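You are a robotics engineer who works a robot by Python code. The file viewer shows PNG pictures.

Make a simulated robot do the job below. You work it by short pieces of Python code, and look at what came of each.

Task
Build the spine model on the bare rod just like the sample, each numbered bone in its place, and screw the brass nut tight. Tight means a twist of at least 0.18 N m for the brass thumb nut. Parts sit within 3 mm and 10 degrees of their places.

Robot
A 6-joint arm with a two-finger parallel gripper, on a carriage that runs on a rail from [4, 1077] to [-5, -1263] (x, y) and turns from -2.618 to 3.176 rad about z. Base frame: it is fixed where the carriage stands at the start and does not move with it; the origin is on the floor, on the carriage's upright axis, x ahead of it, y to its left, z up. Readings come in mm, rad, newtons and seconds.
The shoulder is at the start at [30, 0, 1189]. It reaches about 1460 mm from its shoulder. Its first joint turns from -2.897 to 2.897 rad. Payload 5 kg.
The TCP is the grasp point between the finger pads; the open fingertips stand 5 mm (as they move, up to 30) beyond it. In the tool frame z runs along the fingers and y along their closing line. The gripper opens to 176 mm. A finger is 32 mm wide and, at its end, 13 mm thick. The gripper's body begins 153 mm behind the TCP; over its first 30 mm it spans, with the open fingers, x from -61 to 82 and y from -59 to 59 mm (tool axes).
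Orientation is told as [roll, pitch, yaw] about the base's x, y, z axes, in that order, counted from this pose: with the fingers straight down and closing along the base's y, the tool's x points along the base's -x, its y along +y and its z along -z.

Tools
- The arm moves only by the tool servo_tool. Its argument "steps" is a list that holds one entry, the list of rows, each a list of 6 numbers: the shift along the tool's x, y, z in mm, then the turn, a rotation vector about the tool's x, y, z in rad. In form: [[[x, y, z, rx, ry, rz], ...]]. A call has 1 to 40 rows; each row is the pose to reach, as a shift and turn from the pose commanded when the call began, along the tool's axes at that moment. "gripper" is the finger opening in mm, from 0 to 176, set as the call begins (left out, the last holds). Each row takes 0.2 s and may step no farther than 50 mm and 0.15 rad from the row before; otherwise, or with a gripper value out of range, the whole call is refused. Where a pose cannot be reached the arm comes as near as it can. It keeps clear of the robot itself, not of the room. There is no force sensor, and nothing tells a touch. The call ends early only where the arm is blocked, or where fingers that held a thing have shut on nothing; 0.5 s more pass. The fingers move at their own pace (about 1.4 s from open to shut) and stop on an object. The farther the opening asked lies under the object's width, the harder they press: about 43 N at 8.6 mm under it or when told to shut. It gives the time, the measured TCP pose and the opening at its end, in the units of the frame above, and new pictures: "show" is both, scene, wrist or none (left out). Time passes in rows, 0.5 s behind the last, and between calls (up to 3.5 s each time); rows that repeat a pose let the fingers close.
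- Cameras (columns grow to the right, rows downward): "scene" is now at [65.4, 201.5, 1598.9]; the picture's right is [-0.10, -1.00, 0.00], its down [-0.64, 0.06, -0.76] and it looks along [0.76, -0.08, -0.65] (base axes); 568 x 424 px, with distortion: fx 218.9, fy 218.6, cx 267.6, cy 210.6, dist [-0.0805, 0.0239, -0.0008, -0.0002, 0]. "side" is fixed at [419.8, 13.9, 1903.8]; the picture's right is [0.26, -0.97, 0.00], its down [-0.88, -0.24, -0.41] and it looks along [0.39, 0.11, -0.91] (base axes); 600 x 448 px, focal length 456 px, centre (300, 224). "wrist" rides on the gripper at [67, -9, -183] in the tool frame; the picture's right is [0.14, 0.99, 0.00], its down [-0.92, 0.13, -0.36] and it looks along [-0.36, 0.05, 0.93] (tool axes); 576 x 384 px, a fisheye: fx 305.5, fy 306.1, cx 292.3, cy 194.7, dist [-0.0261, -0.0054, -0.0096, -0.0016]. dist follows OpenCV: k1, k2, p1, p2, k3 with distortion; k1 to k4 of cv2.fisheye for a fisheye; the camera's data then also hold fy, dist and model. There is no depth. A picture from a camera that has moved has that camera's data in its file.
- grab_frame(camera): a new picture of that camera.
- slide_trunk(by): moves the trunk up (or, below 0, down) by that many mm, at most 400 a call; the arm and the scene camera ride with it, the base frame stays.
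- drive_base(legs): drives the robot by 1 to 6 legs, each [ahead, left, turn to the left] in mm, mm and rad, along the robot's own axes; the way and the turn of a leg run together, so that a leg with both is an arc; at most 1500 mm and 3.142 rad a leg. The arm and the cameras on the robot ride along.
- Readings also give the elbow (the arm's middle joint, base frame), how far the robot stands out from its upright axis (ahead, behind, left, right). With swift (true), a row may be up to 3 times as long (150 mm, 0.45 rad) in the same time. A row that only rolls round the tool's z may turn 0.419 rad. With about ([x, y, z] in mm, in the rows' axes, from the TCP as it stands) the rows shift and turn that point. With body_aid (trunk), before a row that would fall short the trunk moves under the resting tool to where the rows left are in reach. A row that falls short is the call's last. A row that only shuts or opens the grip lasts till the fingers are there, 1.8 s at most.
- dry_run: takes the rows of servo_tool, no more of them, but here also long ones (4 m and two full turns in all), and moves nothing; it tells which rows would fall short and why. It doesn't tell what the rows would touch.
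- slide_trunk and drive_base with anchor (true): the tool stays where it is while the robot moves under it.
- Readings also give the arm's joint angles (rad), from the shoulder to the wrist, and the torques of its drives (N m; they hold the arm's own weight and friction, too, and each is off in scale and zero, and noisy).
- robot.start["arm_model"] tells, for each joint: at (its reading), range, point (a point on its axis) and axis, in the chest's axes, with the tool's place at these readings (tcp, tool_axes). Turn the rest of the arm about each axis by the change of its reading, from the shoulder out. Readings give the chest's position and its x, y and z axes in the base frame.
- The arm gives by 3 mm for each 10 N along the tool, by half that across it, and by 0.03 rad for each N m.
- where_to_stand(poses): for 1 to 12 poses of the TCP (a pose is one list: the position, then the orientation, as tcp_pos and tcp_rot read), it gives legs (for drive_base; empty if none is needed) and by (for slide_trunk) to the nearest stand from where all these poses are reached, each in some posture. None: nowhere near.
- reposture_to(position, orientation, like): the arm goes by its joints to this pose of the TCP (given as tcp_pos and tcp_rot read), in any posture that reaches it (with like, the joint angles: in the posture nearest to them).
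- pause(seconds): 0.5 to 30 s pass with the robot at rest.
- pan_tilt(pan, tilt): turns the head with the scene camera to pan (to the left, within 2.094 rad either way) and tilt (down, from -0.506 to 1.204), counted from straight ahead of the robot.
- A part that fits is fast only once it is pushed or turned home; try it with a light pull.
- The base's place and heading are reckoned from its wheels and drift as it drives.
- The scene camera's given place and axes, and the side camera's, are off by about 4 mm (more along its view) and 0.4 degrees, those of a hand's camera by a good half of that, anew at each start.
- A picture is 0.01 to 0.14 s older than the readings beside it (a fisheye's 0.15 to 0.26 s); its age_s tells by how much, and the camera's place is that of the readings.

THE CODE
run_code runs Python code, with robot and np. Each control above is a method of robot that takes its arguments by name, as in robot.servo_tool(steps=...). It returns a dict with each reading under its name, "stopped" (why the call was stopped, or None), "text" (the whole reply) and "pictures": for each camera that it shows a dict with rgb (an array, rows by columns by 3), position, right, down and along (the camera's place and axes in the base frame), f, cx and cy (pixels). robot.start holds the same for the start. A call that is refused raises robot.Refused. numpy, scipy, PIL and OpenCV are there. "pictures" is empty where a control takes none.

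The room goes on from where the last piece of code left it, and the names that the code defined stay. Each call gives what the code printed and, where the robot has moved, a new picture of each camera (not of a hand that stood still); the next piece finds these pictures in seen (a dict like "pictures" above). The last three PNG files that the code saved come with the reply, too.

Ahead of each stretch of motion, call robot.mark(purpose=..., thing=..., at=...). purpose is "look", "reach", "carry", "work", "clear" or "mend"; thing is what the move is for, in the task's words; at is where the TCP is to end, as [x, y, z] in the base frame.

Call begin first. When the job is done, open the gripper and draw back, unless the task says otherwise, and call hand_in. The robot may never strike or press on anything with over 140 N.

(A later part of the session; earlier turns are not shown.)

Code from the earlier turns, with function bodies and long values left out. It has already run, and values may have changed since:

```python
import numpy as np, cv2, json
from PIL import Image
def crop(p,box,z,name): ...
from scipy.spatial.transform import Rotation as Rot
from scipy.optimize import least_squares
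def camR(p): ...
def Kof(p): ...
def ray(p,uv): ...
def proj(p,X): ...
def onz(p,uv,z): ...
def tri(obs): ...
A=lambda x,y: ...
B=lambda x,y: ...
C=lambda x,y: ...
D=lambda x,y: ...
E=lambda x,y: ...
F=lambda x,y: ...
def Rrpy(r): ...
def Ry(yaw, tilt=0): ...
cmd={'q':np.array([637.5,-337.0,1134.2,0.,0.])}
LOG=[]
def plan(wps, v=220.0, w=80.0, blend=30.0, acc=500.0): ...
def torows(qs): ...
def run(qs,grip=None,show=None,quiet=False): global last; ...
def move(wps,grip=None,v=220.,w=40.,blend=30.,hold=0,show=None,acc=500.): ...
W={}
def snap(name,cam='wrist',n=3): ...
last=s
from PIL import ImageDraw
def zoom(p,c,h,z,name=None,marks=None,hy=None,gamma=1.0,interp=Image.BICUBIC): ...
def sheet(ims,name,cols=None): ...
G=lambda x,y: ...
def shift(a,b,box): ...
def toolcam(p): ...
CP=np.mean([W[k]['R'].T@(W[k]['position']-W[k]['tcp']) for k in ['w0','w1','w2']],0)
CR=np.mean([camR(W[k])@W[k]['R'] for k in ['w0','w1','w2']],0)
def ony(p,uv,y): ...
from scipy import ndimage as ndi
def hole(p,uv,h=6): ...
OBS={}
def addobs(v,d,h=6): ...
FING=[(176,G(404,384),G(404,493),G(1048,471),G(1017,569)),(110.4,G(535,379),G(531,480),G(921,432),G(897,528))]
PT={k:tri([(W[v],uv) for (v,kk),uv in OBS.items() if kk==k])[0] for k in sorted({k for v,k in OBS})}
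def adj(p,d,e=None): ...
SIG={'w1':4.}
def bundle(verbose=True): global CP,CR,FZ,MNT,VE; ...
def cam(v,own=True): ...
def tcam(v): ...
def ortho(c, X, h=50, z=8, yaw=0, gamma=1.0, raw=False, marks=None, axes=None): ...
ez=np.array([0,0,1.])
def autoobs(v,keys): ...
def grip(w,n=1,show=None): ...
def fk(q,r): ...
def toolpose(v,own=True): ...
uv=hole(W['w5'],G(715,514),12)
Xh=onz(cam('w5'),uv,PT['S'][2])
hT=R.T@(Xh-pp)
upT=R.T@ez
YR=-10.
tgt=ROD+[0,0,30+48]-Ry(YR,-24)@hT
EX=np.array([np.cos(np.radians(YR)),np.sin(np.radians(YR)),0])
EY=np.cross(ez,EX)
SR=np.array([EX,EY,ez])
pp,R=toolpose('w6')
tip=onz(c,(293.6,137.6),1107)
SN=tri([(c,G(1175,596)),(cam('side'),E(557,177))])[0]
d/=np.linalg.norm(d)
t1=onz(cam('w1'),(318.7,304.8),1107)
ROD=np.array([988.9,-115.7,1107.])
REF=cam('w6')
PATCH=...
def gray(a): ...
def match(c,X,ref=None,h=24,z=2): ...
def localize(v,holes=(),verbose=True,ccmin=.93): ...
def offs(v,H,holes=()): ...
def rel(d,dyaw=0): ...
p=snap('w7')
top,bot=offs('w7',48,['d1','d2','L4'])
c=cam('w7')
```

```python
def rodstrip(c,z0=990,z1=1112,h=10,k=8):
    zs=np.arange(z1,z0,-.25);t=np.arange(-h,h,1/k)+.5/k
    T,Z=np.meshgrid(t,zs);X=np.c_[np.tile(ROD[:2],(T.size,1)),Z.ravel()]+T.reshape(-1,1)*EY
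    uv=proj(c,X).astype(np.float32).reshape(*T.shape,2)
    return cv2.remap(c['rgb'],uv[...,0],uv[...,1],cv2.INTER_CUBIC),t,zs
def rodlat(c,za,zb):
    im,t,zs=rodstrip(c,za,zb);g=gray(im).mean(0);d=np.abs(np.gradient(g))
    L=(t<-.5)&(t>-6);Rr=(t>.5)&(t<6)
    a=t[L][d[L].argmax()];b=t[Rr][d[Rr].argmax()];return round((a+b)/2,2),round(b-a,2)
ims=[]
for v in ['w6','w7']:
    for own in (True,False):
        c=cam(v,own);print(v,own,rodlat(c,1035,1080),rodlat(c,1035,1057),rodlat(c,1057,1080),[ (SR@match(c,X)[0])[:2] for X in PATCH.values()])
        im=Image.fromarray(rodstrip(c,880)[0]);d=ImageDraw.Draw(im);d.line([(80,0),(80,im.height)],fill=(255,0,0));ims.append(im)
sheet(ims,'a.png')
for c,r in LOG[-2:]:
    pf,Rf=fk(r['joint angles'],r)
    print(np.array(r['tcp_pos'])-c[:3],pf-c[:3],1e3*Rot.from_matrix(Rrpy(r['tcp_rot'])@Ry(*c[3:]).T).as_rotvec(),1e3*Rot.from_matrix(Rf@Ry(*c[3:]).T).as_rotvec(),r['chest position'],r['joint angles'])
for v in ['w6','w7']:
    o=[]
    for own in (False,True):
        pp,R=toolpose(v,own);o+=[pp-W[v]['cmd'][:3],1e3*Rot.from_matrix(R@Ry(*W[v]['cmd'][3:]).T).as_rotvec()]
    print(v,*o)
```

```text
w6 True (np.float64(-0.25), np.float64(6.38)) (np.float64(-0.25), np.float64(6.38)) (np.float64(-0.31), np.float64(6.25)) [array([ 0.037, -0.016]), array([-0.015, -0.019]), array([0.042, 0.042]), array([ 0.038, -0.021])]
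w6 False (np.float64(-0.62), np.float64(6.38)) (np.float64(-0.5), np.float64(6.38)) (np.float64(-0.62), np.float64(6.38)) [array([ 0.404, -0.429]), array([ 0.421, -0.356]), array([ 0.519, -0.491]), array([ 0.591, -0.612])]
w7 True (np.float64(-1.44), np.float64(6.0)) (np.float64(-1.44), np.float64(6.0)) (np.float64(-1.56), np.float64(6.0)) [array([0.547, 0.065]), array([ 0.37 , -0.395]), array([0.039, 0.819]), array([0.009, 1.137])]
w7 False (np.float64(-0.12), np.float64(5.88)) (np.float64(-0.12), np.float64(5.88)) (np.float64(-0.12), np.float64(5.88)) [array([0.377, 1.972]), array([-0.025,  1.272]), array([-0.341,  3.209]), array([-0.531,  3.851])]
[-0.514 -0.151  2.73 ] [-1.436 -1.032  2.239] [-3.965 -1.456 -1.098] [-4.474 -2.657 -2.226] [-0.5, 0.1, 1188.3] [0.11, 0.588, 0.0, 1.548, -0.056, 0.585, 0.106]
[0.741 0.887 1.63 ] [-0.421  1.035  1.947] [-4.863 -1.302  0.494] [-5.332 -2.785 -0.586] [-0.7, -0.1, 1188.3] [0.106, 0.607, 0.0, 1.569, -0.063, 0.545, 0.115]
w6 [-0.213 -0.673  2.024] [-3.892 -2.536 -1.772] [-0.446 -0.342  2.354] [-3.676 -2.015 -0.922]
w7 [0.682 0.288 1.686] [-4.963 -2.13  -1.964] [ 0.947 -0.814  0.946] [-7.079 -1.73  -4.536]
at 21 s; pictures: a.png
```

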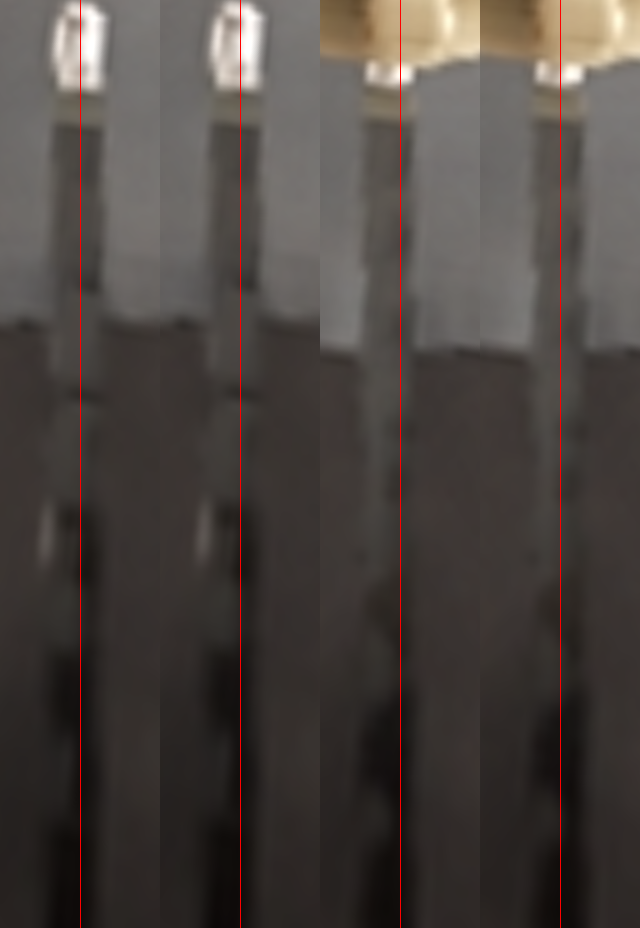

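```python
ROD=np.array([988.9,-116.0,1107.])
def localize(v,holes=(),verbose=True,ccmin=.93,rod=None):
    p=W[v];c=adj(p,MNT['w']);Xs=[];uvs=[];nm=[]
    for k,X in PATCH.items():
        uv=proj(c,X)[0]
        if not(15<uv[0]<560 and 15<uv[1]<345): continue
        d,cc=match(c,X)
        if cc>ccmin: Xs.append(X);uvs.append(proj(c,X+d)[0]);nm.append((k,round(cc,2)))
    for k in holes:
        uv=proj(c,PT[k])[0];e=hole(p,uv,int(np.clip(round(305*9/np.linalg.norm(PT[k]-c['position'])),5,14))) if (12<uv[0]<564 and 12<uv[1]<350) else None
        if e is not None and np.linalg.norm(e-uv)<4: Xs.append(PT[k]);uvs.append(e);nm.append(k)
    t=tcam(v);p0,Rr0=toolpose(v,False);pm=(p0+p['tcp'])/2
    if rod is not None:
        dl,wd=rodlat(c,*rod);Xr=np.r_[ROD[:2],np.mean(rod)];ur=proj(c,Xr+dl*EY)[0];nm.append(('rod',float(dl),float(wd)))
    def res(e):
        c=adj(p,MNT['w'],e);R=camR(c).T@camR(t);pp=c['position']-R@t['position']
        r=[(pp-pm)/.5,Rot.from_matrix(R@Rr0.T).as_rotvec()/.003]
        if Xs: r.append((proj(c,Xs)-uvs).ravel()/.2)
        if rod is not None:
            d=ray(c,ur)[0];Xq=c['position']+d*((Xr-c['position'])@EX)/(d@EX);r.append([(Xq-Xr)@EY/.2])
        return np.concatenate(r)
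    o=least_squares(res,np.zeros(6),x_scale=[1,1,1,.002,.002,.002],loss='soft_l1',f_scale=2);VE[v]=o.x
    if verbose: print('loc',nm,o.x*[1,1,1,1e3,1e3,1e3],'px',np.round(res(o.x)[6:]*.2,1))
    return toolpose(v)
def offs(v,H,holes=(),rod=None):
    pp,R=localize(v,holes,rod=rod);top=SR@(pp+R@hT-ROD);bot=SR@(pp+R@(hT-H*upT)-ROD)
    print('top',top,'bot',bot,'tcp-cmd',pp-W[v]['cmd'][:3]);return top,bot
top,bot=offs('w7',48,['d1','d2','L4'],(1035,1080))
r=move([rel([-1.,-.6,-3]),rel([-1.,-.6,-20])],v=25,blend=2,hold=1)
p=snap('w8');print(hole(p,(285.7,205),12));top,bot=offs('w8',48,['d1','d2','L4'],(1030,1065))
c=cam('w8');zoom(p,(295,150),50,7,'b.png',marks=[proj(c,[ROD,ROD-[0,0,230]])],hy=80)
```

```text
loc [('labA', 0.99), ('labB', 1.0), ('samA', 0.97), ('samB', 0.99), 'd1', 'd2', 'L4', ('rod', 0.06, 6.0)] [ 0.505  2.487 -0.392 -7.025  1.572 -6.813] px [ 0.  -0.2  0.  -0.  -0.2 -0.  -0.1 -0.1 -0.1  0.2  0.1  0.2  0.  -0.1 -0.2]
top [ 0.663  1.778 55.242] bot [0.998 1.212 7.247] tcp-cmd [0.835 0.846 1.212]
t 22.4 cmd [ 978.27  -113.505 1139.97   -10.     -24.   ] err [-0.37  -0.695  0.43 ] [-0.005 -0.001 -0.002] w 85.0 tq [1.21, -71.61, 0.35, -19.73, 0.06, -1.54, 0.2]
[285.631 205.   ]
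loc [('labA', 0.99), ('labB', 1.0), ('samA', 0.98), ('samB', 0.99), 'd1', 'd2', 'L4', ('rod', -0.44, 6.0)] [ 1.131  2.184 -0.038 -4.795  0.581 -7.541] px [-0.1 -0.1 -0.  -0.1 -0.2 -0.  -0.1 -0.1 -0.1  0.3  0.2  0.1  0.2 -0.  -0.4]
top [-1.514  0.219 34.311] bot [ -1.145  -0.217 -13.686] tcp-cmd [-0.489  0.11   0.275]
b.png origin 245 70 z 7
at 22 s; pictures: scene, wrist, side, b.png
```

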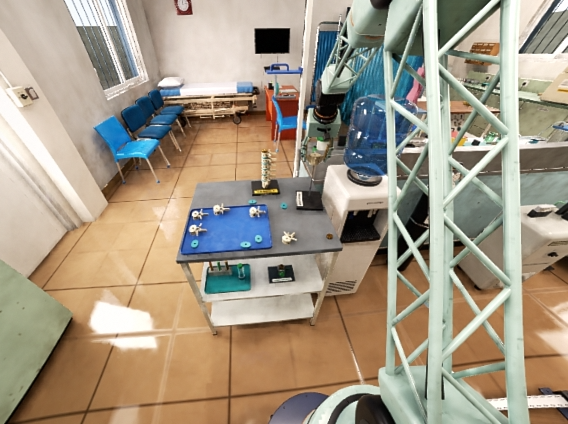

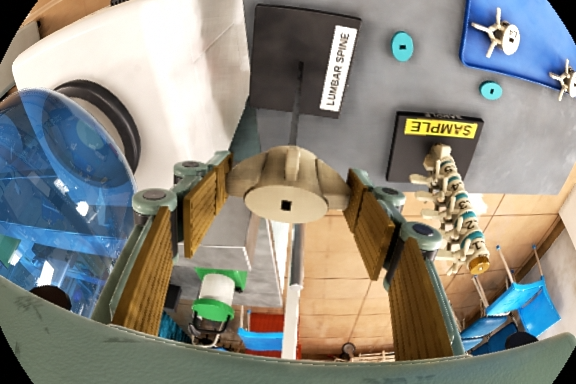

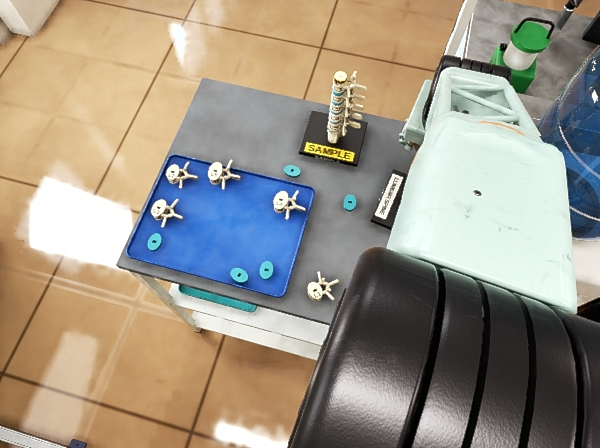

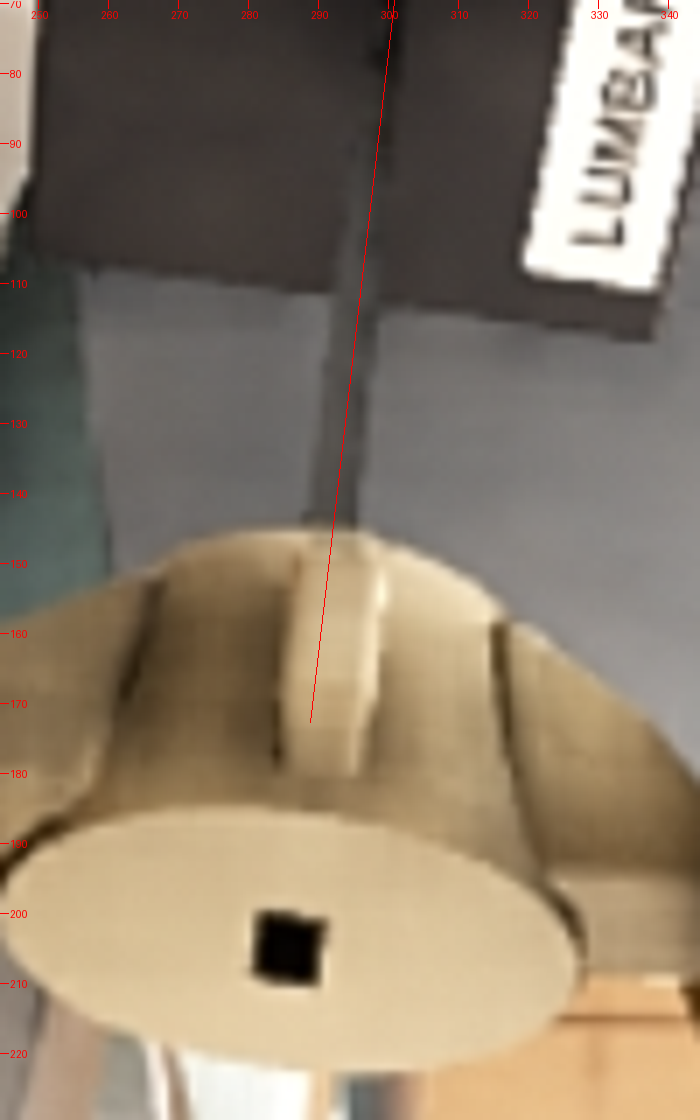

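```python
r=move([rel([.7,0,-5]),rel([.7,0,-70])],v=50,blend=3,hold=1)
p=snap('w9');top,bot=offs('w9',48,['d1','d2','L4'])
c=cam('w9');zoom(p,(285,190),50,9,'b.png',marks=[proj(c,[ROD,ROD-[0,0,230]])],hy=70)
print(shift(W['w8'],p,(240,155,275,215)))
```

```text
t 24.6 cmd [ 978.959 -113.626 1069.97   -10.     -24.   ] err [-0.159 -0.374  0.03 ] [-0.     0.004  0.004] w 85.0 tq [1.84, -73.05, 0.37, -17.45, -0.19, -0.28, 0.2]
loc [('labA', 1.0), ('labB', 1.0), ('samA', 0.97), ('samB', 0.98), 'd1', 'd2', 'L4'] [  0.308   1.993  -0.255  -7.23   -3.107 -10.445] px [ 0.1 -0.1  0.  -0.1 -0.1  0.  -0.1  0.  -0.1  0.4  0.  -0.   0.  -0.1]
top [  0.163  -0.814 -36.656] bot [  0.442  -1.158 -84.654] tcp-cmd [ 0.291 -1.081 -0.673]
b.png origin 235 120 z 9
(array([0.176, 0.001], dtype=float32), 0.9653756267246123)
at 25 s; pictures: scene, wrist, side, b.png
```

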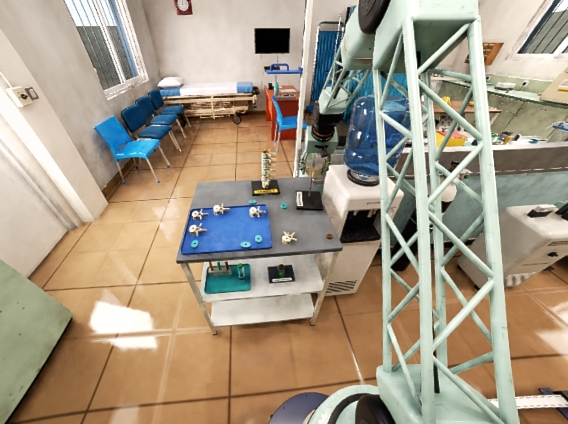

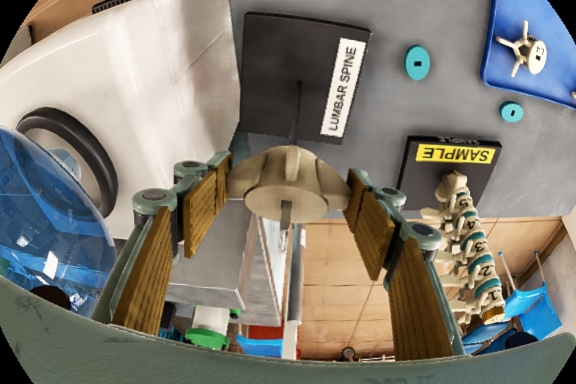

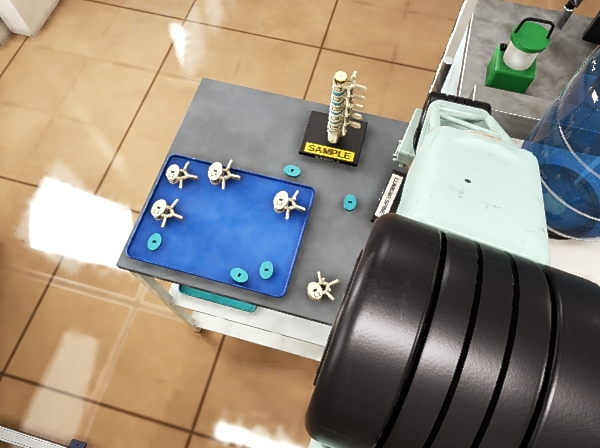

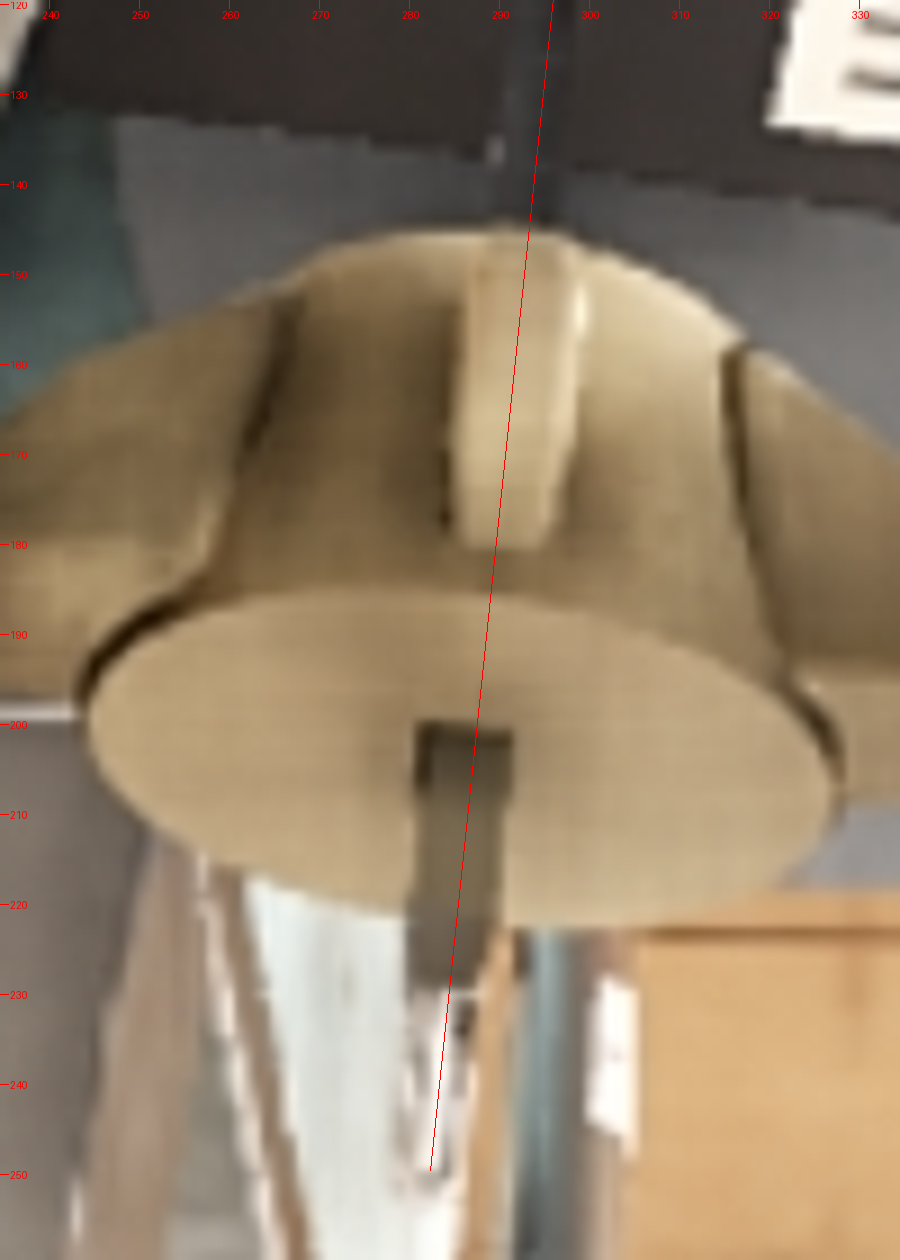

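```python
snap('s9','side');snap('c9','scene')
for a in ['s3','s6']:
    print(a,shift(W[a],W['s9'],(280,60,372,185)),shift(W[a],W['s9'],(300,260,345,310)),shift(W[a],W['s9'],(335,190,362,215)))
print(shift(W['s6'],W['s9'],(140,150,310,290)))
print(shift(W['c6'],W['c9'],(170,140,300,270)),shift(W['c6'],W['c9'],(80,20,300,130)),shift(W['scene'],W['c9'],(80,20,300,130)))
for v in ['scene','c6','c9']: print(W[v]['position'],W[v]['along'])
print(last['text'])
for c,r in LOG[-4:]:
    pf,Rf=fk(r['joint angles'],r)
    print(np.array(r['tcp_pos'])-c[:3],pf-c[:3],1e3*Rot.from_matrix(Rrpy(r['tcp_rot'])@Ry(*c[3:]).T).as_rotvec(),1e3*Rot.from_matrix(Rf@Ry(*c[3:]).T).as_rotvec(),r['chest position'],r['joint angles'])
for v in ['w6','w7','w8','w9']:
    o=[]
    for own in (False,True):
        pp,R=toolpose(v,own);o+=[pp-W[v]['cmd'][:3],1e3*Rot.from_matrix(R@Ry(*W[v]['cmd'][3:]).T).as_rotvec()]
    print(v,*o,W[v]['age_s'])
    c=cam(v,False);print('   ',[ np.round(match(c,X)[0][:2],1) for X in PATCH.values()],[np.round(onz(c,hole(W[v],proj(cam(v),PT[k])[0],6),PT[k][2])-PT[k],1)[:2] for k in ['d1','d2','L4']])
```

```text
s3 (array([ 0.034, -0.027], dtype=float32), 0.9915771436482915) (array([-0.081, -0.031], dtype=float32), 0.9915751970242209) (array([ 0.012, -0.043], dtype=float32), 0.9811447446515581)
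s6 (array([-0.02 ,  0.002], dtype=float32), 0.9994616376982628) (array([-0.012,  0.003], dtype=float32), 0.9911596953919372) (array([ 0.023, -0.008], dtype=float32), 0.9986861869849989)
(array([-0.002, -0.007], dtype=float32), 0.9992722229550983)
(array([-0.026,  0.   ], dtype=float32), 0.9977316212022034) (array([-0.045, -0.058], dtype=float32), 0.9982649953138882) (array([-0.016, -0.074], dtype=float32), 0.9978036069207932)
[  65.4  201.5 1598.9] [ 0.76  -0.075 -0.646]
[  65.6  201.8 1598.9] [ 0.76  -0.075 -0.646]
[  65.7  201.5 1598.9] [ 0.76  -0.075 -0.646]
time: 24.6
tcp_pos: [978.8, -114.0, 1070.0]
tcp_rot: [-0.001, -0.415, -0.17]
width: 85.0
joint angles: [0.11, 0.688, 0.0, 1.634, -0.068, 0.405, 0.119]
joint torques: [1.84, -73.05, 0.37, -17.45, -0.19, -0.28, 0.2]
elbow: [476.2, -47.7, 1662.7]
joints allow a turn about the tool's z of: [2.793, -3.142]
trunk travel left (down, up): [-156.0, 194.0]
robot x, y, heading: [-3.5, 0.2, -0.002]
stands out: [1014.0, 247.0, 1308.0, 1493.0]
chest position: [-0.4, -0.1, 1188.3]
chest axes: [[1.0, 0.0, -0.0002], [0.0, 1.0, 0.0], [0.0002, 0.0, 1.0]]
head pan, tilt: [-0.098, 0.702]
[-0.514 -0.151  2.73 ] [-1.436 -1.032  2.239] [-3.965 -1.456 -1.098] [-4.474 -2.657 -2.226] [-0.5, 0.1, 1188.3] [0.11, 0.588, 0.0, 1.548, -0.056, 0.585, 0.106]
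[0.741 0.887 1.63 ] [-0.421  1.035  1.947] [-4.863 -1.302  0.494] [-5.332 -2.785 -0.586] [-0.7, -0.1, 1188.3] [0.106, 0.607, 0.0, 1.569, -0.063, 0.545, 0.115]
[-0.37  -0.695  0.43 ] [-0.215  1.803 -0.547] [-4.864 -1.297 -1.506] [-4.668 -2.905 -0.442] [-0.4, -0.1, 1188.3] [0.106, 0.623, 0.0, 1.592, -0.066, 0.506, 0.119]
[-0.159 -0.374  0.03 ] [ 0.05  -0.284 -1.119] [-0.236  3.978  4.128] [-1.2    2.978  2.029] [-0.4, -0.1, 1188.3] [0.11, 0.688, 0.0, 1.634, -0.068, 0.405, 0.119]
w6 [-0.213 -0.673  2.024] [-3.892 -2.536 -1.772] [-0.446 -0.342  2.354] [-3.676 -2.015 -0.922] 0.203
    [array([ 0.3, -0.5]), array([ 0.4, -0.4]), array([ 0.4, -0.6]), array([ 0.5, -0.7])] [array([-0. , -0.2]), array([ 0.5, -1.1]), array([ 1.2, -0.7])]
w7 [0.682 0.288 1.686] [-4.963 -2.13  -1.964] [0.835 0.846 1.212] [-11.998  -0.547  -8.766] 0.183
    [array([0.7, 1.9]), array([0.2, 1.3]), array([0.2, 3.2]), array([0.1, 3.9])] [array([-0.6,  1.9]), array([-1. ,  3.2]), array([-1.3,  2.6])]
w8 [-1.396 -0.358  0.303] [-4.641 -2.293 -1.294] [-0.489  0.11   0.275] [-9.444 -1.698 -8.828] 0.179
    [array([-0.8,  1.4]), array([-1. ,  0.7]), array([-1.5,  2.3]), array([-1.7,  2.8])] [array([-2.1,  1.1]), array([-2.5,  1.8]), array([-2.7,  1. ])]
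w9 [-0.266 -0.614 -0.977] [-0.007  2.934  2.2  ] [ 0.291 -1.081 -0.673] [-7.224 -0.165 -8.255] 0.206
    [array([-1.6,  2.4]), array([-1.5,  1.5]), array([-2.6,  3.4]), array([-3.1,  4.1])] [array([-2.9,  2. ]), array([-3.4,  3.8]), array([-3.8,  3. ])]
at 25 s; pictures: none, as the robot has not moved
```

```python
print(robot.dry_run(steps=[torows(plan([rel([0,0,-144])],v=80))])['text'])
r=move([rel([0,0,-144])],v=80,hold=0)
print(r['joint angles'])
p=snap('w10');top,bot=offs('w10',48,['d1','d2'])
crop(p,(0,0,576,384),2.5,'a.png')
print(shift(W['w9'],p,(240,155,275,215)))
snap('c10','scene');zoom(W['c10'],(312,180),40,12,'b.png')
```

```text
every row is in reach
t 26.9 cmd [ 978.959 -113.626  925.97   -10.     -24.   ] err [ 1.341 -1.074  0.83 ] [-0.002  0.     0.003] w 85.0 tq [5.46, -72.11, 0.49, -11.4, -0.16, 0.35, 0.17]
[0.11, 0.838, 0.0, 1.689, -0.133, 0.199, 0.185]
loc [('labB', 0.99), ('samB', 0.96), 'd1', 'd2'] [ 0.645  0.604 -0.106 -2.497  0.747 -5.367] px [-0.1 -0.4 -0.1  0.   0.2  0.6 -0.1 -0.2]
top [   0.235   -1.378 -179.595] bot [   0.386   -1.547 -227.595] tcp-cmd [ 0.25  -1.701  0.416]
(array([ 1.119, -0.62 ], dtype=float32), 0.908971961093301)
b.png origin 272 140 z 12
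at 27 s; pictures: scene, wrist, side, a.png, b.png
```

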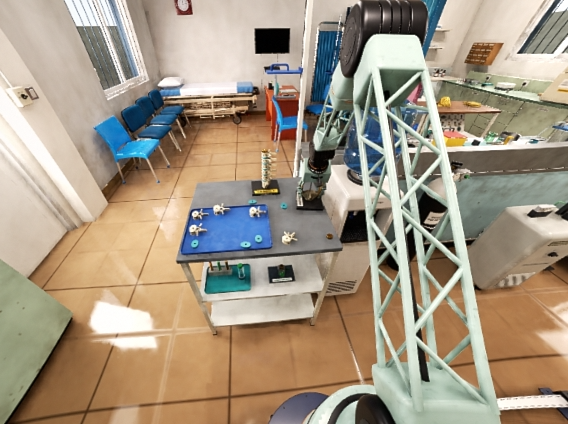

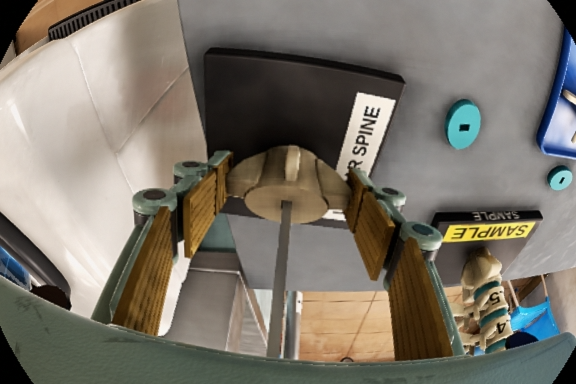

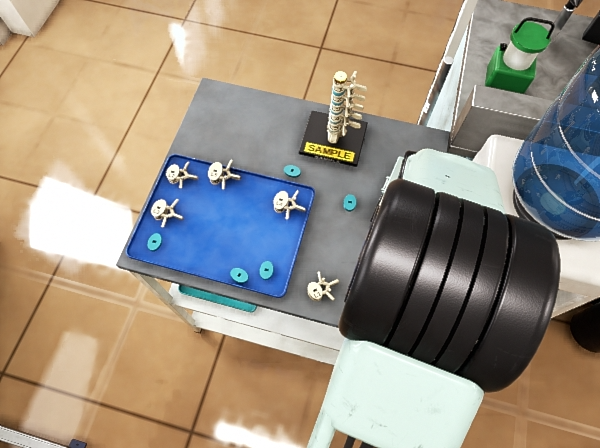

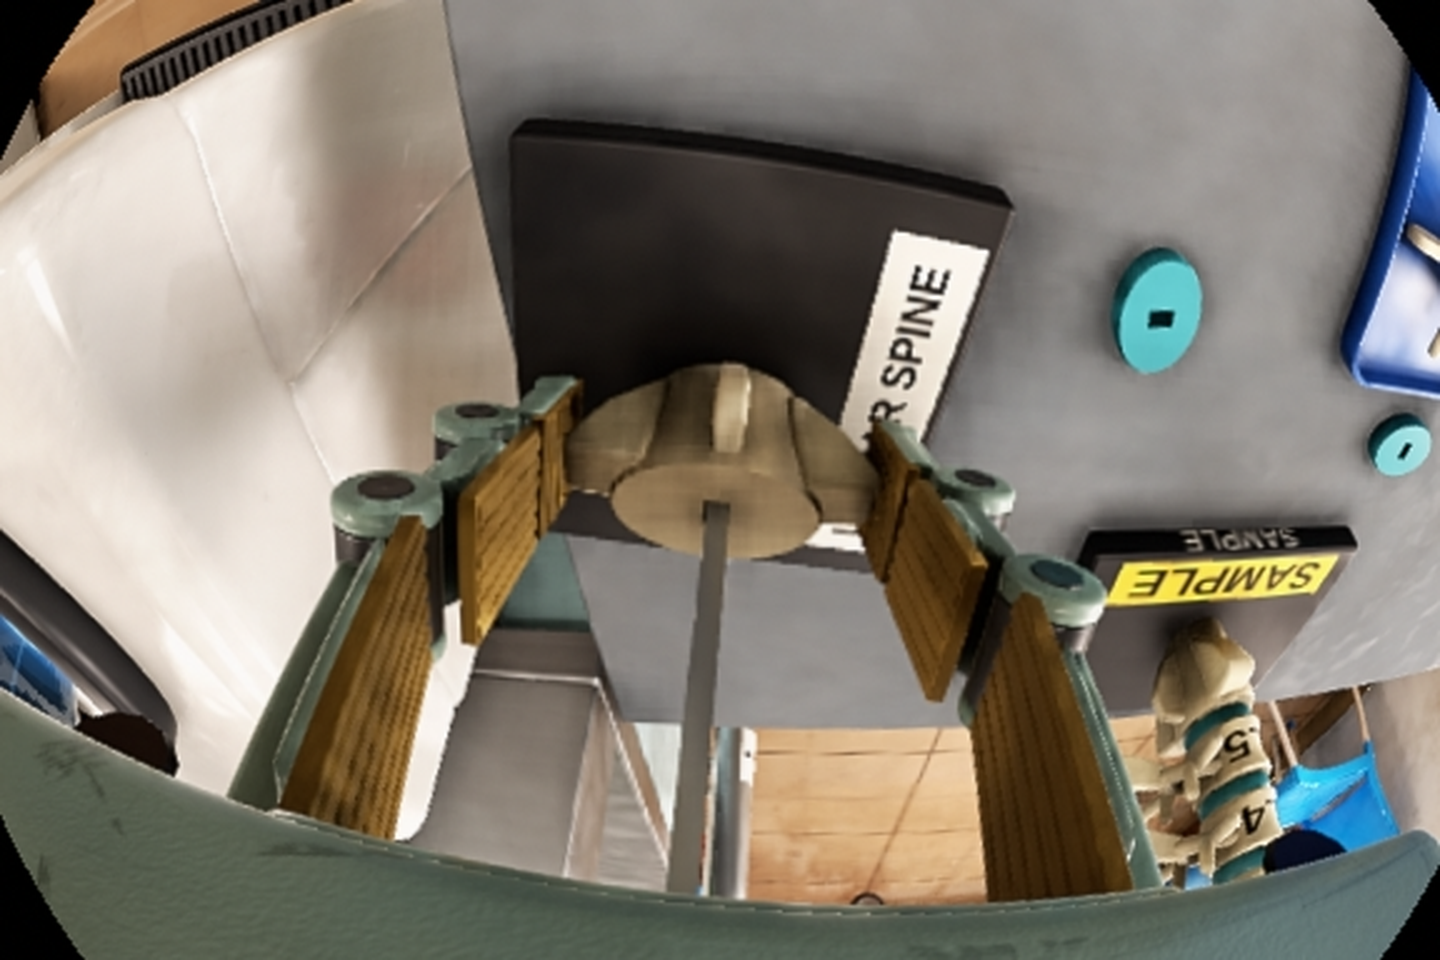

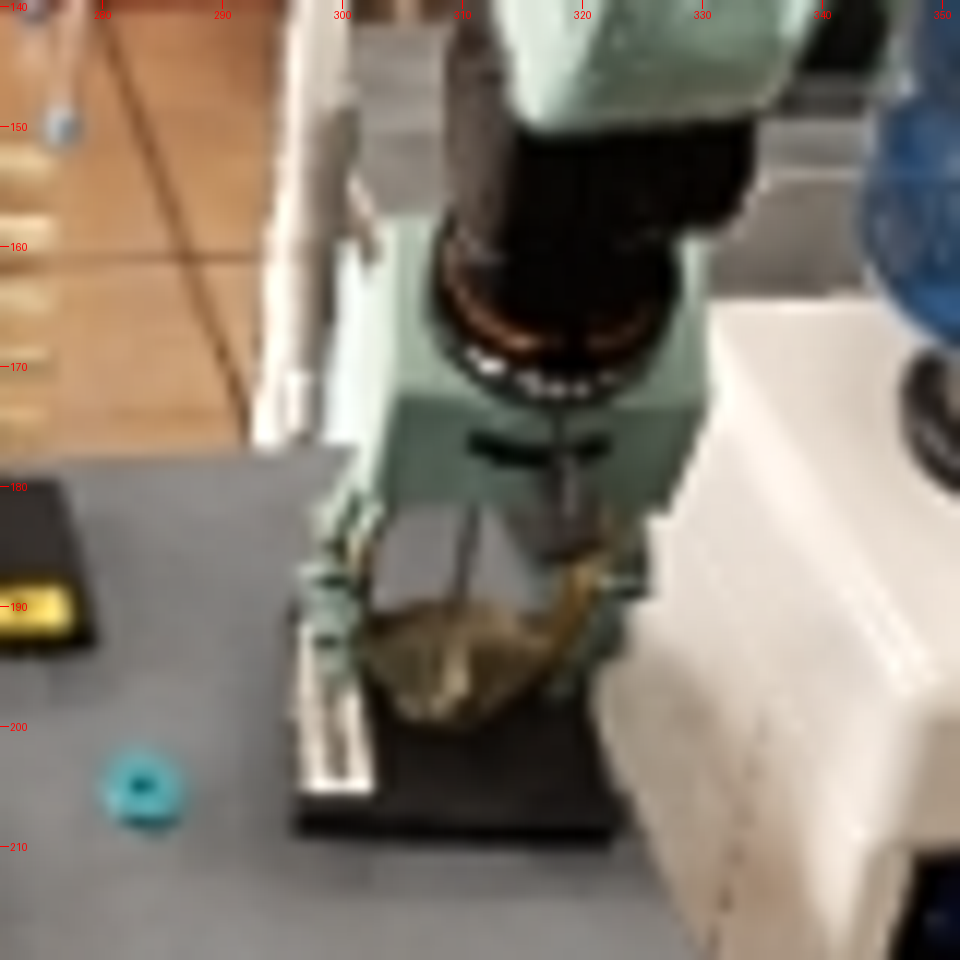

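```python
def ellfit(c,X,kind='disc',axes=None,h=34,z=6,yaw=0,a0=23,b0=15.5,th0=0):
    # radial edge fit of the top face, centred on X
    im=ortho(c,X,h,z,yaw=yaw,raw=True,axes=axes).astype(np.float32);im=cv2.GaussianBlur(im,(0,0),1.5)
    par=np.array([0,0,a0,b0,np.radians(th0)])
    for it,rng in enumerate([4,2.5,1.6]):
        t=np.linspace(0,2*np.pi,120,endpoint=False);cs_,sn=np.cos(par[4]),np.sin(par[4]);Rm=np.array([[cs_,-sn],[sn,cs_]])
        E_=np.c_[par[2]*np.cos(t),par[3]*np.sin(t)]@Rm.T+par[:2];N=np.c_[par[3]*np.cos(t),par[2]*np.sin(t)]@Rm.T;N/=np.linalg.norm(N,axis=1)[:,None]
        ss=np.arange(-rng,rng,.05);Q=E_[:,None]+N[:,None]*ss[None,:,None]
        prof=cv2.remap(im,((Q[...,0]+h)*z-.5).astype(np.float32),((h-Q[...,1])*z-.5).astype(np.float32),cv2.INTER_LINEAR)
        f=prof[...,1] if kind!='disc' else prof[...,1]*1.3-prof[...,0]*.3
        g=-ndi.gaussian_filter1d(f,3,axis=1,order=1);k=g.argmax(1);pts_=Q[np.arange(len(t)),k];wt=(g.max(1)>.2*np.median(g.max(1)))*1.
        def res(p):
            cs_,sn=np.cos(p[4]),np.sin(p[4]);q=(pts_-p[:2])@np.array([[cs_,-sn],[sn,cs_]])
            F_=np.hypot(q[:,0]/p[2],q[:,1]/p[3]);return wt*(F_-1)*F_/np.hypot(q[:,0]/p[2]**2,q[:,1]/p[3]**2)
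        o=least_squares(res,par,loss='cauchy',f_scale=.3);par=o.x
    return np.r_[par[:4],np.degrees(par[4]),np.median(np.abs(o.fun))]
for v,k,th in [('w10','d1',6),('w9','d1',6),('w2','d1',6),('w3','d2',90),('w3','d3',6),('w3','d4',78),('w3','d5',3)]: print(v,k,ellfit(cam(v),PT[k],th0=th))
print(ellfit(cam('w3'),PT['L4'],'bone',a0=26,b0=17,th0=-5))
def release_move(wps,g,**kw):
    hold=kw.pop('hold',1);qs=plan(wps,**kw);return run(np.vstack([cmd['q'][None],qs]+[qs[-1:]]*hold),g)
robot.mark(purpose='clear',thing='sacrum',at=list(map(float,rel([-65,0,50])[:3])))
r=grip(104)
robot.mark(purpose='reach',thing='first disc',at=[960.,25.,891.])
r=move([rel([-75,0,50]),(930,-20,975,2,-10),(*PT['d1'][:2],925,7,0)],v=160,blend=[35,40],hold=1)
p=snap('w11');crop(p,(0,0,576,384),2.5,'a.png');snap('c11','scene');zoom(W['c11'],(302,185),40,12,'b.png')
```

```text
w10 d1 [-0.671 -0.227 21.766 15.346  5.55   0.104]
w9 d1 [-0.585  0.243 21.875 15.542  6.707  0.152]
w2 d1 [ 0.401 -0.323 22.107 15.546  7.571  0.241]
w3 d2 [ 0.079  0.39  22.592 15.552 87.004  0.196]
w3 d3 [-0.029 -0.163 22.338 15.473  6.163  0.149]
w3 d4 [ 0.014  0.083 22.505 15.517 76.812  0.179]
w3 d5 [ 0.081 -0.504 22.29  15.608  1.808  0.2  ]
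[-0.289  0.721 25.898 16.982 -3.921  0.175]
t 27.7 cmd [ 978.959 -113.626  925.97   -10.     -24.   ] err [-0.459 -2.574  0.53 ] [0.    0.002 0.003] w 104.1 tq [-0.02, -76.23, -0.13, -14.58, 0.09, -1.4, 0.12]
t 30.6 cmd [959.733  25.131 925.      7.      0.   ] err [ 0.167 -0.631  0.3  ] [-0.002  0.001 -0.003] w 104.1 tq [2.0, -84.81, 0.28, -16.47, 0.11, -0.19, 0.11]
b.png origin 262 145 z 12
at 31 s; pictures: scene, wrist, side, a.png, b.png
```

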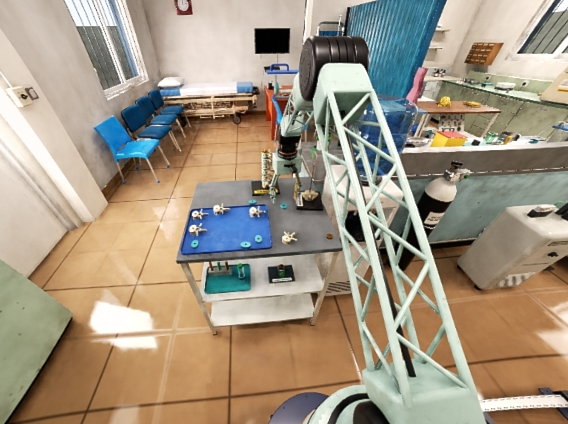

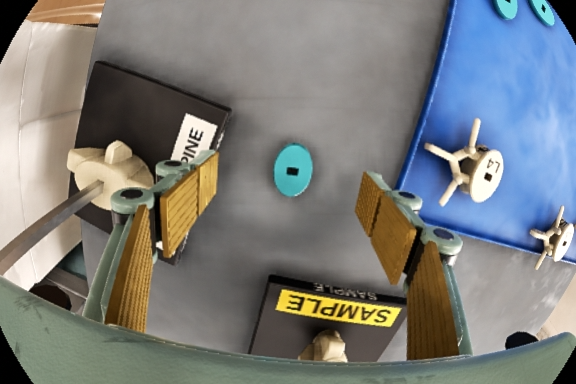

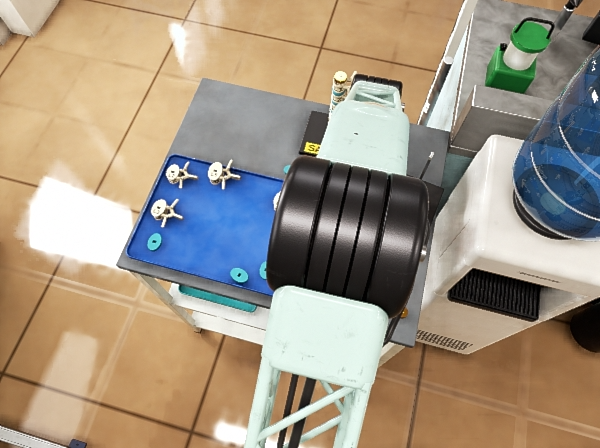

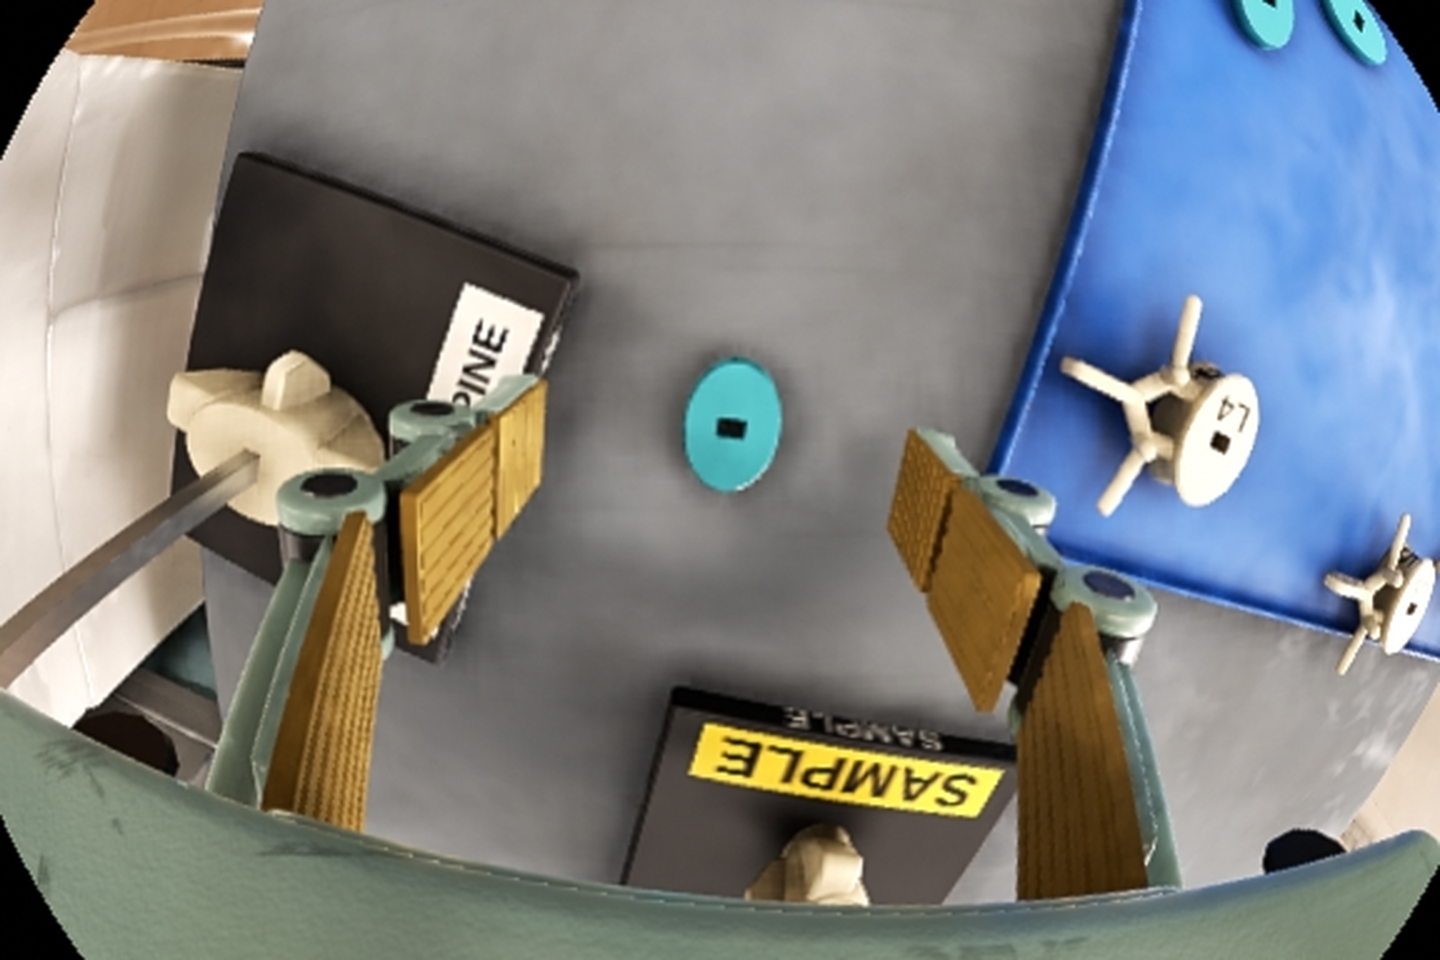

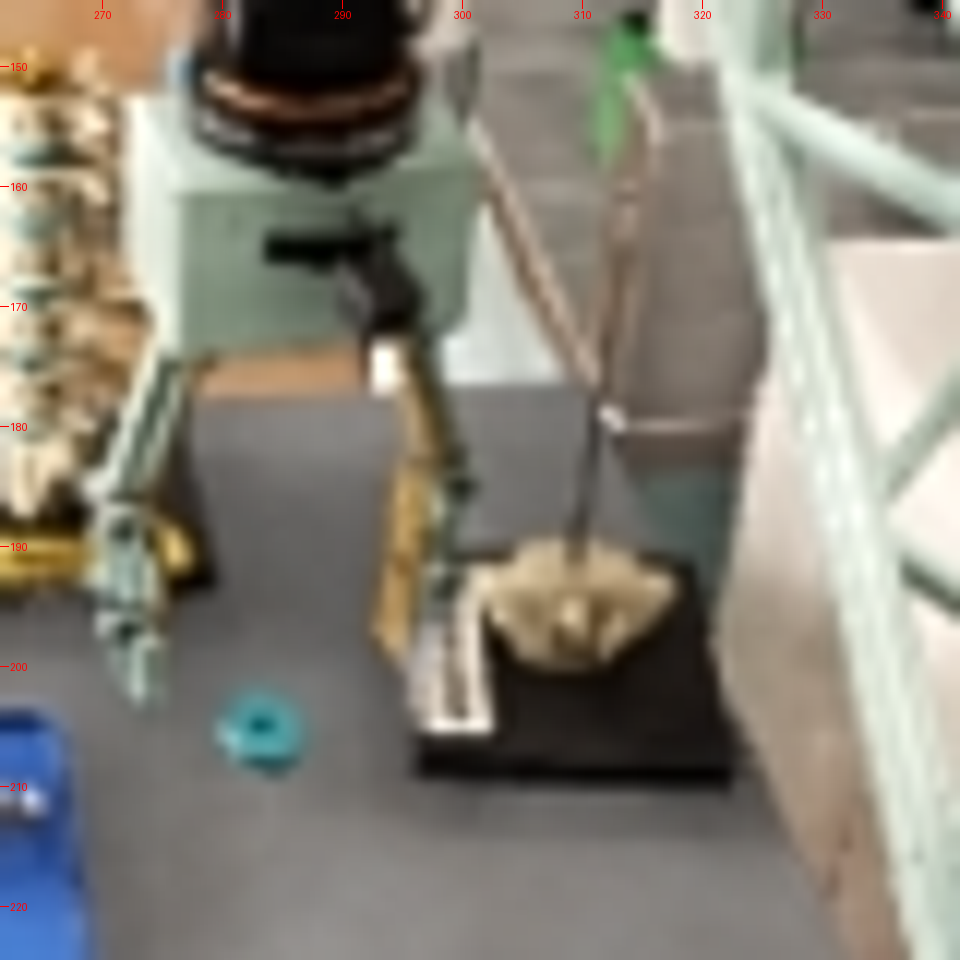

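```python
def autoobs(v,keys,tol=4.5):
    c=cam(v)
    for k in keys:
        uv=proj(c,PT[k])[0];dist=np.linalg.norm(PT[k]-c['position'])
        if not(12<uv[0]<566 and 7<uv[1]<350): continue
        if k in PATCH:
            d,cc=match(c,PATCH[k]);e=proj(c,PATCH[k]+d)[0] if cc>.93 else None
        else:
            h=int(np.clip(round(305*9/dist),4,14));e=hole(W[v],uv,h)
        if e is None or np.linalg.norm(e-uv)>tol: print('skip',k,end='; ');continue
        OBS[v,k]=e;print(k,np.round(e-uv,1),end='; ')
    print()
for k in PATCH: PT[k]=PATCH[k].copy()
for v in ['w6','w7','w8','w9']: autoobs(v,['d1','d2','L4']+list(PATCH))
autoobs('w10',['d1','d2','labB','samB']);autoobs('w11',['d1','L4','L5','samA','samB'])
autoobs('w1',['samA'])
def bundle(verbose=True,views=None):
    global MNT,CP,CR,FZ
    wv=sorted({v for v,k in OBS if v[0]=='w'});ks=sorted({k for v,k in OBS})
    allw=[k for k in W if k[0]=='w' and k!='w2b']
    CP=np.mean([W[k]['R'].T@(W[k]['position']-W[k]['tcp']) for k in allw],0)
    CR=np.mean([camR(W[k])@W[k]['R'] for k in allw],0)
    byv={v:[k for vv,k in OBS if vv==v] for v in wv+['side','scene']}
    lev={v:-W[v]['R']@CP for v in wv};mid={v:(W[v]['tcp']-W[v]['position']-lev[v])/2 for v in wv}
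    def unpack(x):
        M={'w':x[:6],'side':x[6:12],'scene':x[12:18]};i=18
        V={v:x[i+6*j:i+6*j+6] for j,v in enumerate(wv)};i+=6*len(wv)
        X={k:x[i+3*j:i+3*j+3] for j,k in enumerate(ks)};i+=3*len(ks)
        return M,V,X,x[i:]
    def res(x,pr=False):
        M,V,X,fz=unpack(x);r=[M['w']/([2.3]*3+[.004]*3),M['side']/([4,4,7]+[.007]*3),M['scene']/([4,4,7]+[.007]*3)]
        for v,kk in byv.items():
            if v[0]=='w':
                c=adj(W[v],M['w'],V[v]);dt=V[v][:3]+np.cross(V[v][3:],lev[v])-mid[v]
                r.append(np.r_[dt/.7,V[v][3:]/.0025]/SIG.get(v,1)**.5)
            else: c=adj(W[v],M[v]);dt=0
            e=proj(c,[X[k] for k in kk])-np.array([OBS[v,k] for k in kk]);r.append(e.ravel()/.22)
            if pr: print(v,'rms %.2f'%np.sqrt((e**2).mean()),[(k,np.round(a,1)) for k,a in zip(kk,e) if abs(a).max()>.6],np.round(dt,1),np.round(V.get(v,np.zeros(6))[3:]*1e3,1))
        t=adj(toolcam(W['w0']),M['w'])
        for j,f in enumerate(FING):
            y=f[0]/2+fz[1];z=fz[2+j];hw=fz[0]
            e=proj(t,[(hw,-y,z),(-hw,-y,z),(hw,y,z),(-hw,y,z)])-np.array(f[1:]);r.append(e.ravel()/.6)
        r.append([fz[1]/.7,(fz[2]-5)/1.])
        return np.concatenate(r)
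    x0=np.r_[MNT['w'],MNT['side'],MNT['scene'],np.concatenate([VE.get(v,np.zeros(6)) for v in wv]),np.concatenate([PT[k] for k in ks]),16,0,[20]*len(FING)]
    o=least_squares(res,x0,loss='soft_l1',x_scale='jac',f_scale=1.5,max_nfev=40)
    MNT,V,X,FZ=unpack(o.x);VE.update(V);PT.update(X);res(o.x,verbose)
    sdv=np.sqrt(np.diag(np.linalg.inv(o.jac.T@o.jac)));M_,_,X_,F_=unpack(sdv)
    print('mount',MNT['w']*[1,1,1,1e3,1e3,1e3],'+-',M_['w']*[1,1,1,1e3,1e3,1e3],'cam in tool',adj(toolcam(W['w0']),MNT['w'])['position'],'fingers',FZ,F_)
    if verbose:
        for k in ks: print(k,PT[k],X_[k])
bundle()
c=cam('w11');print(ellfit(c,PT['d1'],th0=6))
sheet([ortho(c,[*ROD[:2],1000],85,4,axes=(EX,ez)),ortho(c,[*ROD[:2],925],42.5,8,yaw=YR)],'a.png')
def sideview(v,k,rad,h=20,z=16,dz=0):
    c=cam(v);d=PT[k]-c['position'];d[2]=0;d/=np.linalg.norm(d);return ortho(c,PT[k]-d*rad+[0,0,dz],h,z,axes=(np.cross(d,ez),ez))
sheet([sideview('w10','d2',22.3),sideview('w10','d1',16),sideview('w4','d3',19),sideview('w5','d3',19)],'b.png',2)
```

```text
d1 [ 0.2 -0.3]; d2 [-0.2 -0.1]; L4 [-0.1  0.3]; labA [-0.  0.]; labB [-0. -0.]; samA [0. 0.]; samB [-0.  0.]; 
d1 [ 0.1 -0.2]; d2 [-0.1 -0.2]; L4 [-0.   0.1]; labA [-0.   0.2]; labB [-0.1  0.1]; samA [0.2 0.1]; samB [0.1 0.1]; 
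d1 [ 0.1 -0.3]; d2 [-0.2 -0.1]; L4 [-0.2  0. ]; labA [0.1 0.1]; labB [-0.   0.1]; samA [0.2 0. ]; samB [0.1 0.1]; 
d1 [ 0.1 -0.4]; d2 [-0.  0.]; L4 [-0.   0.1]; labA [-0.   0.1]; labB [-0.1  0.1]; samA [ 0.1 -0. ]; samB [ 0.1 -0. ]; 
d1 [-0.2 -0.6]; d2 [0.1 0.2]; labB [0.1 0.4]; samB [ 0.1 -0. ]; 
d1 [0.5 0.2]; L4 [ 1.5 -0.5]; L5 [ 1.7 -0.4]; samA [1.4 1.9]; samB [2.  1.5]; 
samA [0.4 0.7]; 
w0 rms 0.06 [] [-0.3  0.  -0.2] [-1.9  1.1  0.4]
w1 rms 0.07 [] [-0.  -0.4 -0.6] [-4.9  1.9 -1. ]
w10 rms 0.05 [] [-0.2 -0.   0.4] [ 0.9 -0.1  0.7]
w11 rms 0.05 [] [-0.5 -0.3 -0.7] [ 0.   3.  -0.6]
w2 rms 0.11 [] [0.1 1.3 0.3] [1.4 1.  0.4]
w3 rms 0.06 [] [ 0.  -0.2  0.6] [ 2.2 -0.4 -1.3]
w4 rms 0.04 [] [ 0.3  0.  -0. ] [ 0.7 -0.5  1.4]
w5 rms 0.03 [] [-0.1 -0.2 -0.5] [-1.4 -0.9 -0.5]
w6 rms 0.08 [] [-0.3  0.2  0.6] [ 3.3 -0.3  8.2]
w7 rms 0.04 [] [-0.1 -0.1 -0.4] [-1.6  0.4  0.1]
w8 rms 0.04 [] [0.2 0.1 0.1] [ 0.5 -0.3 -0.5]
w9 rms 0.07 [] [ 0.7 -0.4 -0.2] [-2.4 -4.1 -3.1]
side rms 0.08 [] 0 [0. 0. 0.]
scene rms 0.01 [] 0 [0. 0. 0.]
mount [ 1.937 -2.354 -0.116 -4.02  -1.108  0.792] +- [0.413 0.497 0.756 1.55  1.624 1.21 ] cam in tool [  70.012   -7.078 -182.997] fingers [15.542  0.806  4.795 25.81  27.603] [0.161 0.306 0.891 1.29  1.321]
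L1 [710.227  54.136 881.545] [0.469 0.511 1.044]
L2 [916.718 483.853 885.591] [0.664 1.202 1.599]
L3 [811.873 478.965 886.995] [0.709 0.839 1.158]
L4 [910.961 193.41  888.088] [0.376 0.416 0.936]
L5 [946.632 377.651 890.153] [0.664 1.031 1.34 ]
S [795.465 341.049 910.295] [0.523 0.495 0.96 ]
d1 [960.05   26.225 866.634] [0.466 0.409 1.147]
d2 [1011.333  192.541  866.96 ] [0.501 0.538 1.09 ]
d3 [731.349 177.876 871.096] [0.466 0.444 0.999]
d4 [702.679 236.11  871.229] [0.53  0.516 1.067]
d5 [729.665 461.71  870.781] [0.74  0.919 1.292]
labA [1046.035  -75.374  875.233] [2.027 0.462 3.829]
labB [951.077 -59.545 875.657] [0.726 0.378 1.722]
nut [ 717.121 -148.67   868.023] [0.612 0.617 1.511]
samA [1086.08    67.205  876.041] [1.04  0.697 1.667]
samB [1084.74   153.584  876.109] [0.844 0.812 1.358]
[-0.108  0.585 22.066 15.785  7.577  0.102]
at 31 s; pictures: a.png, b.png
```

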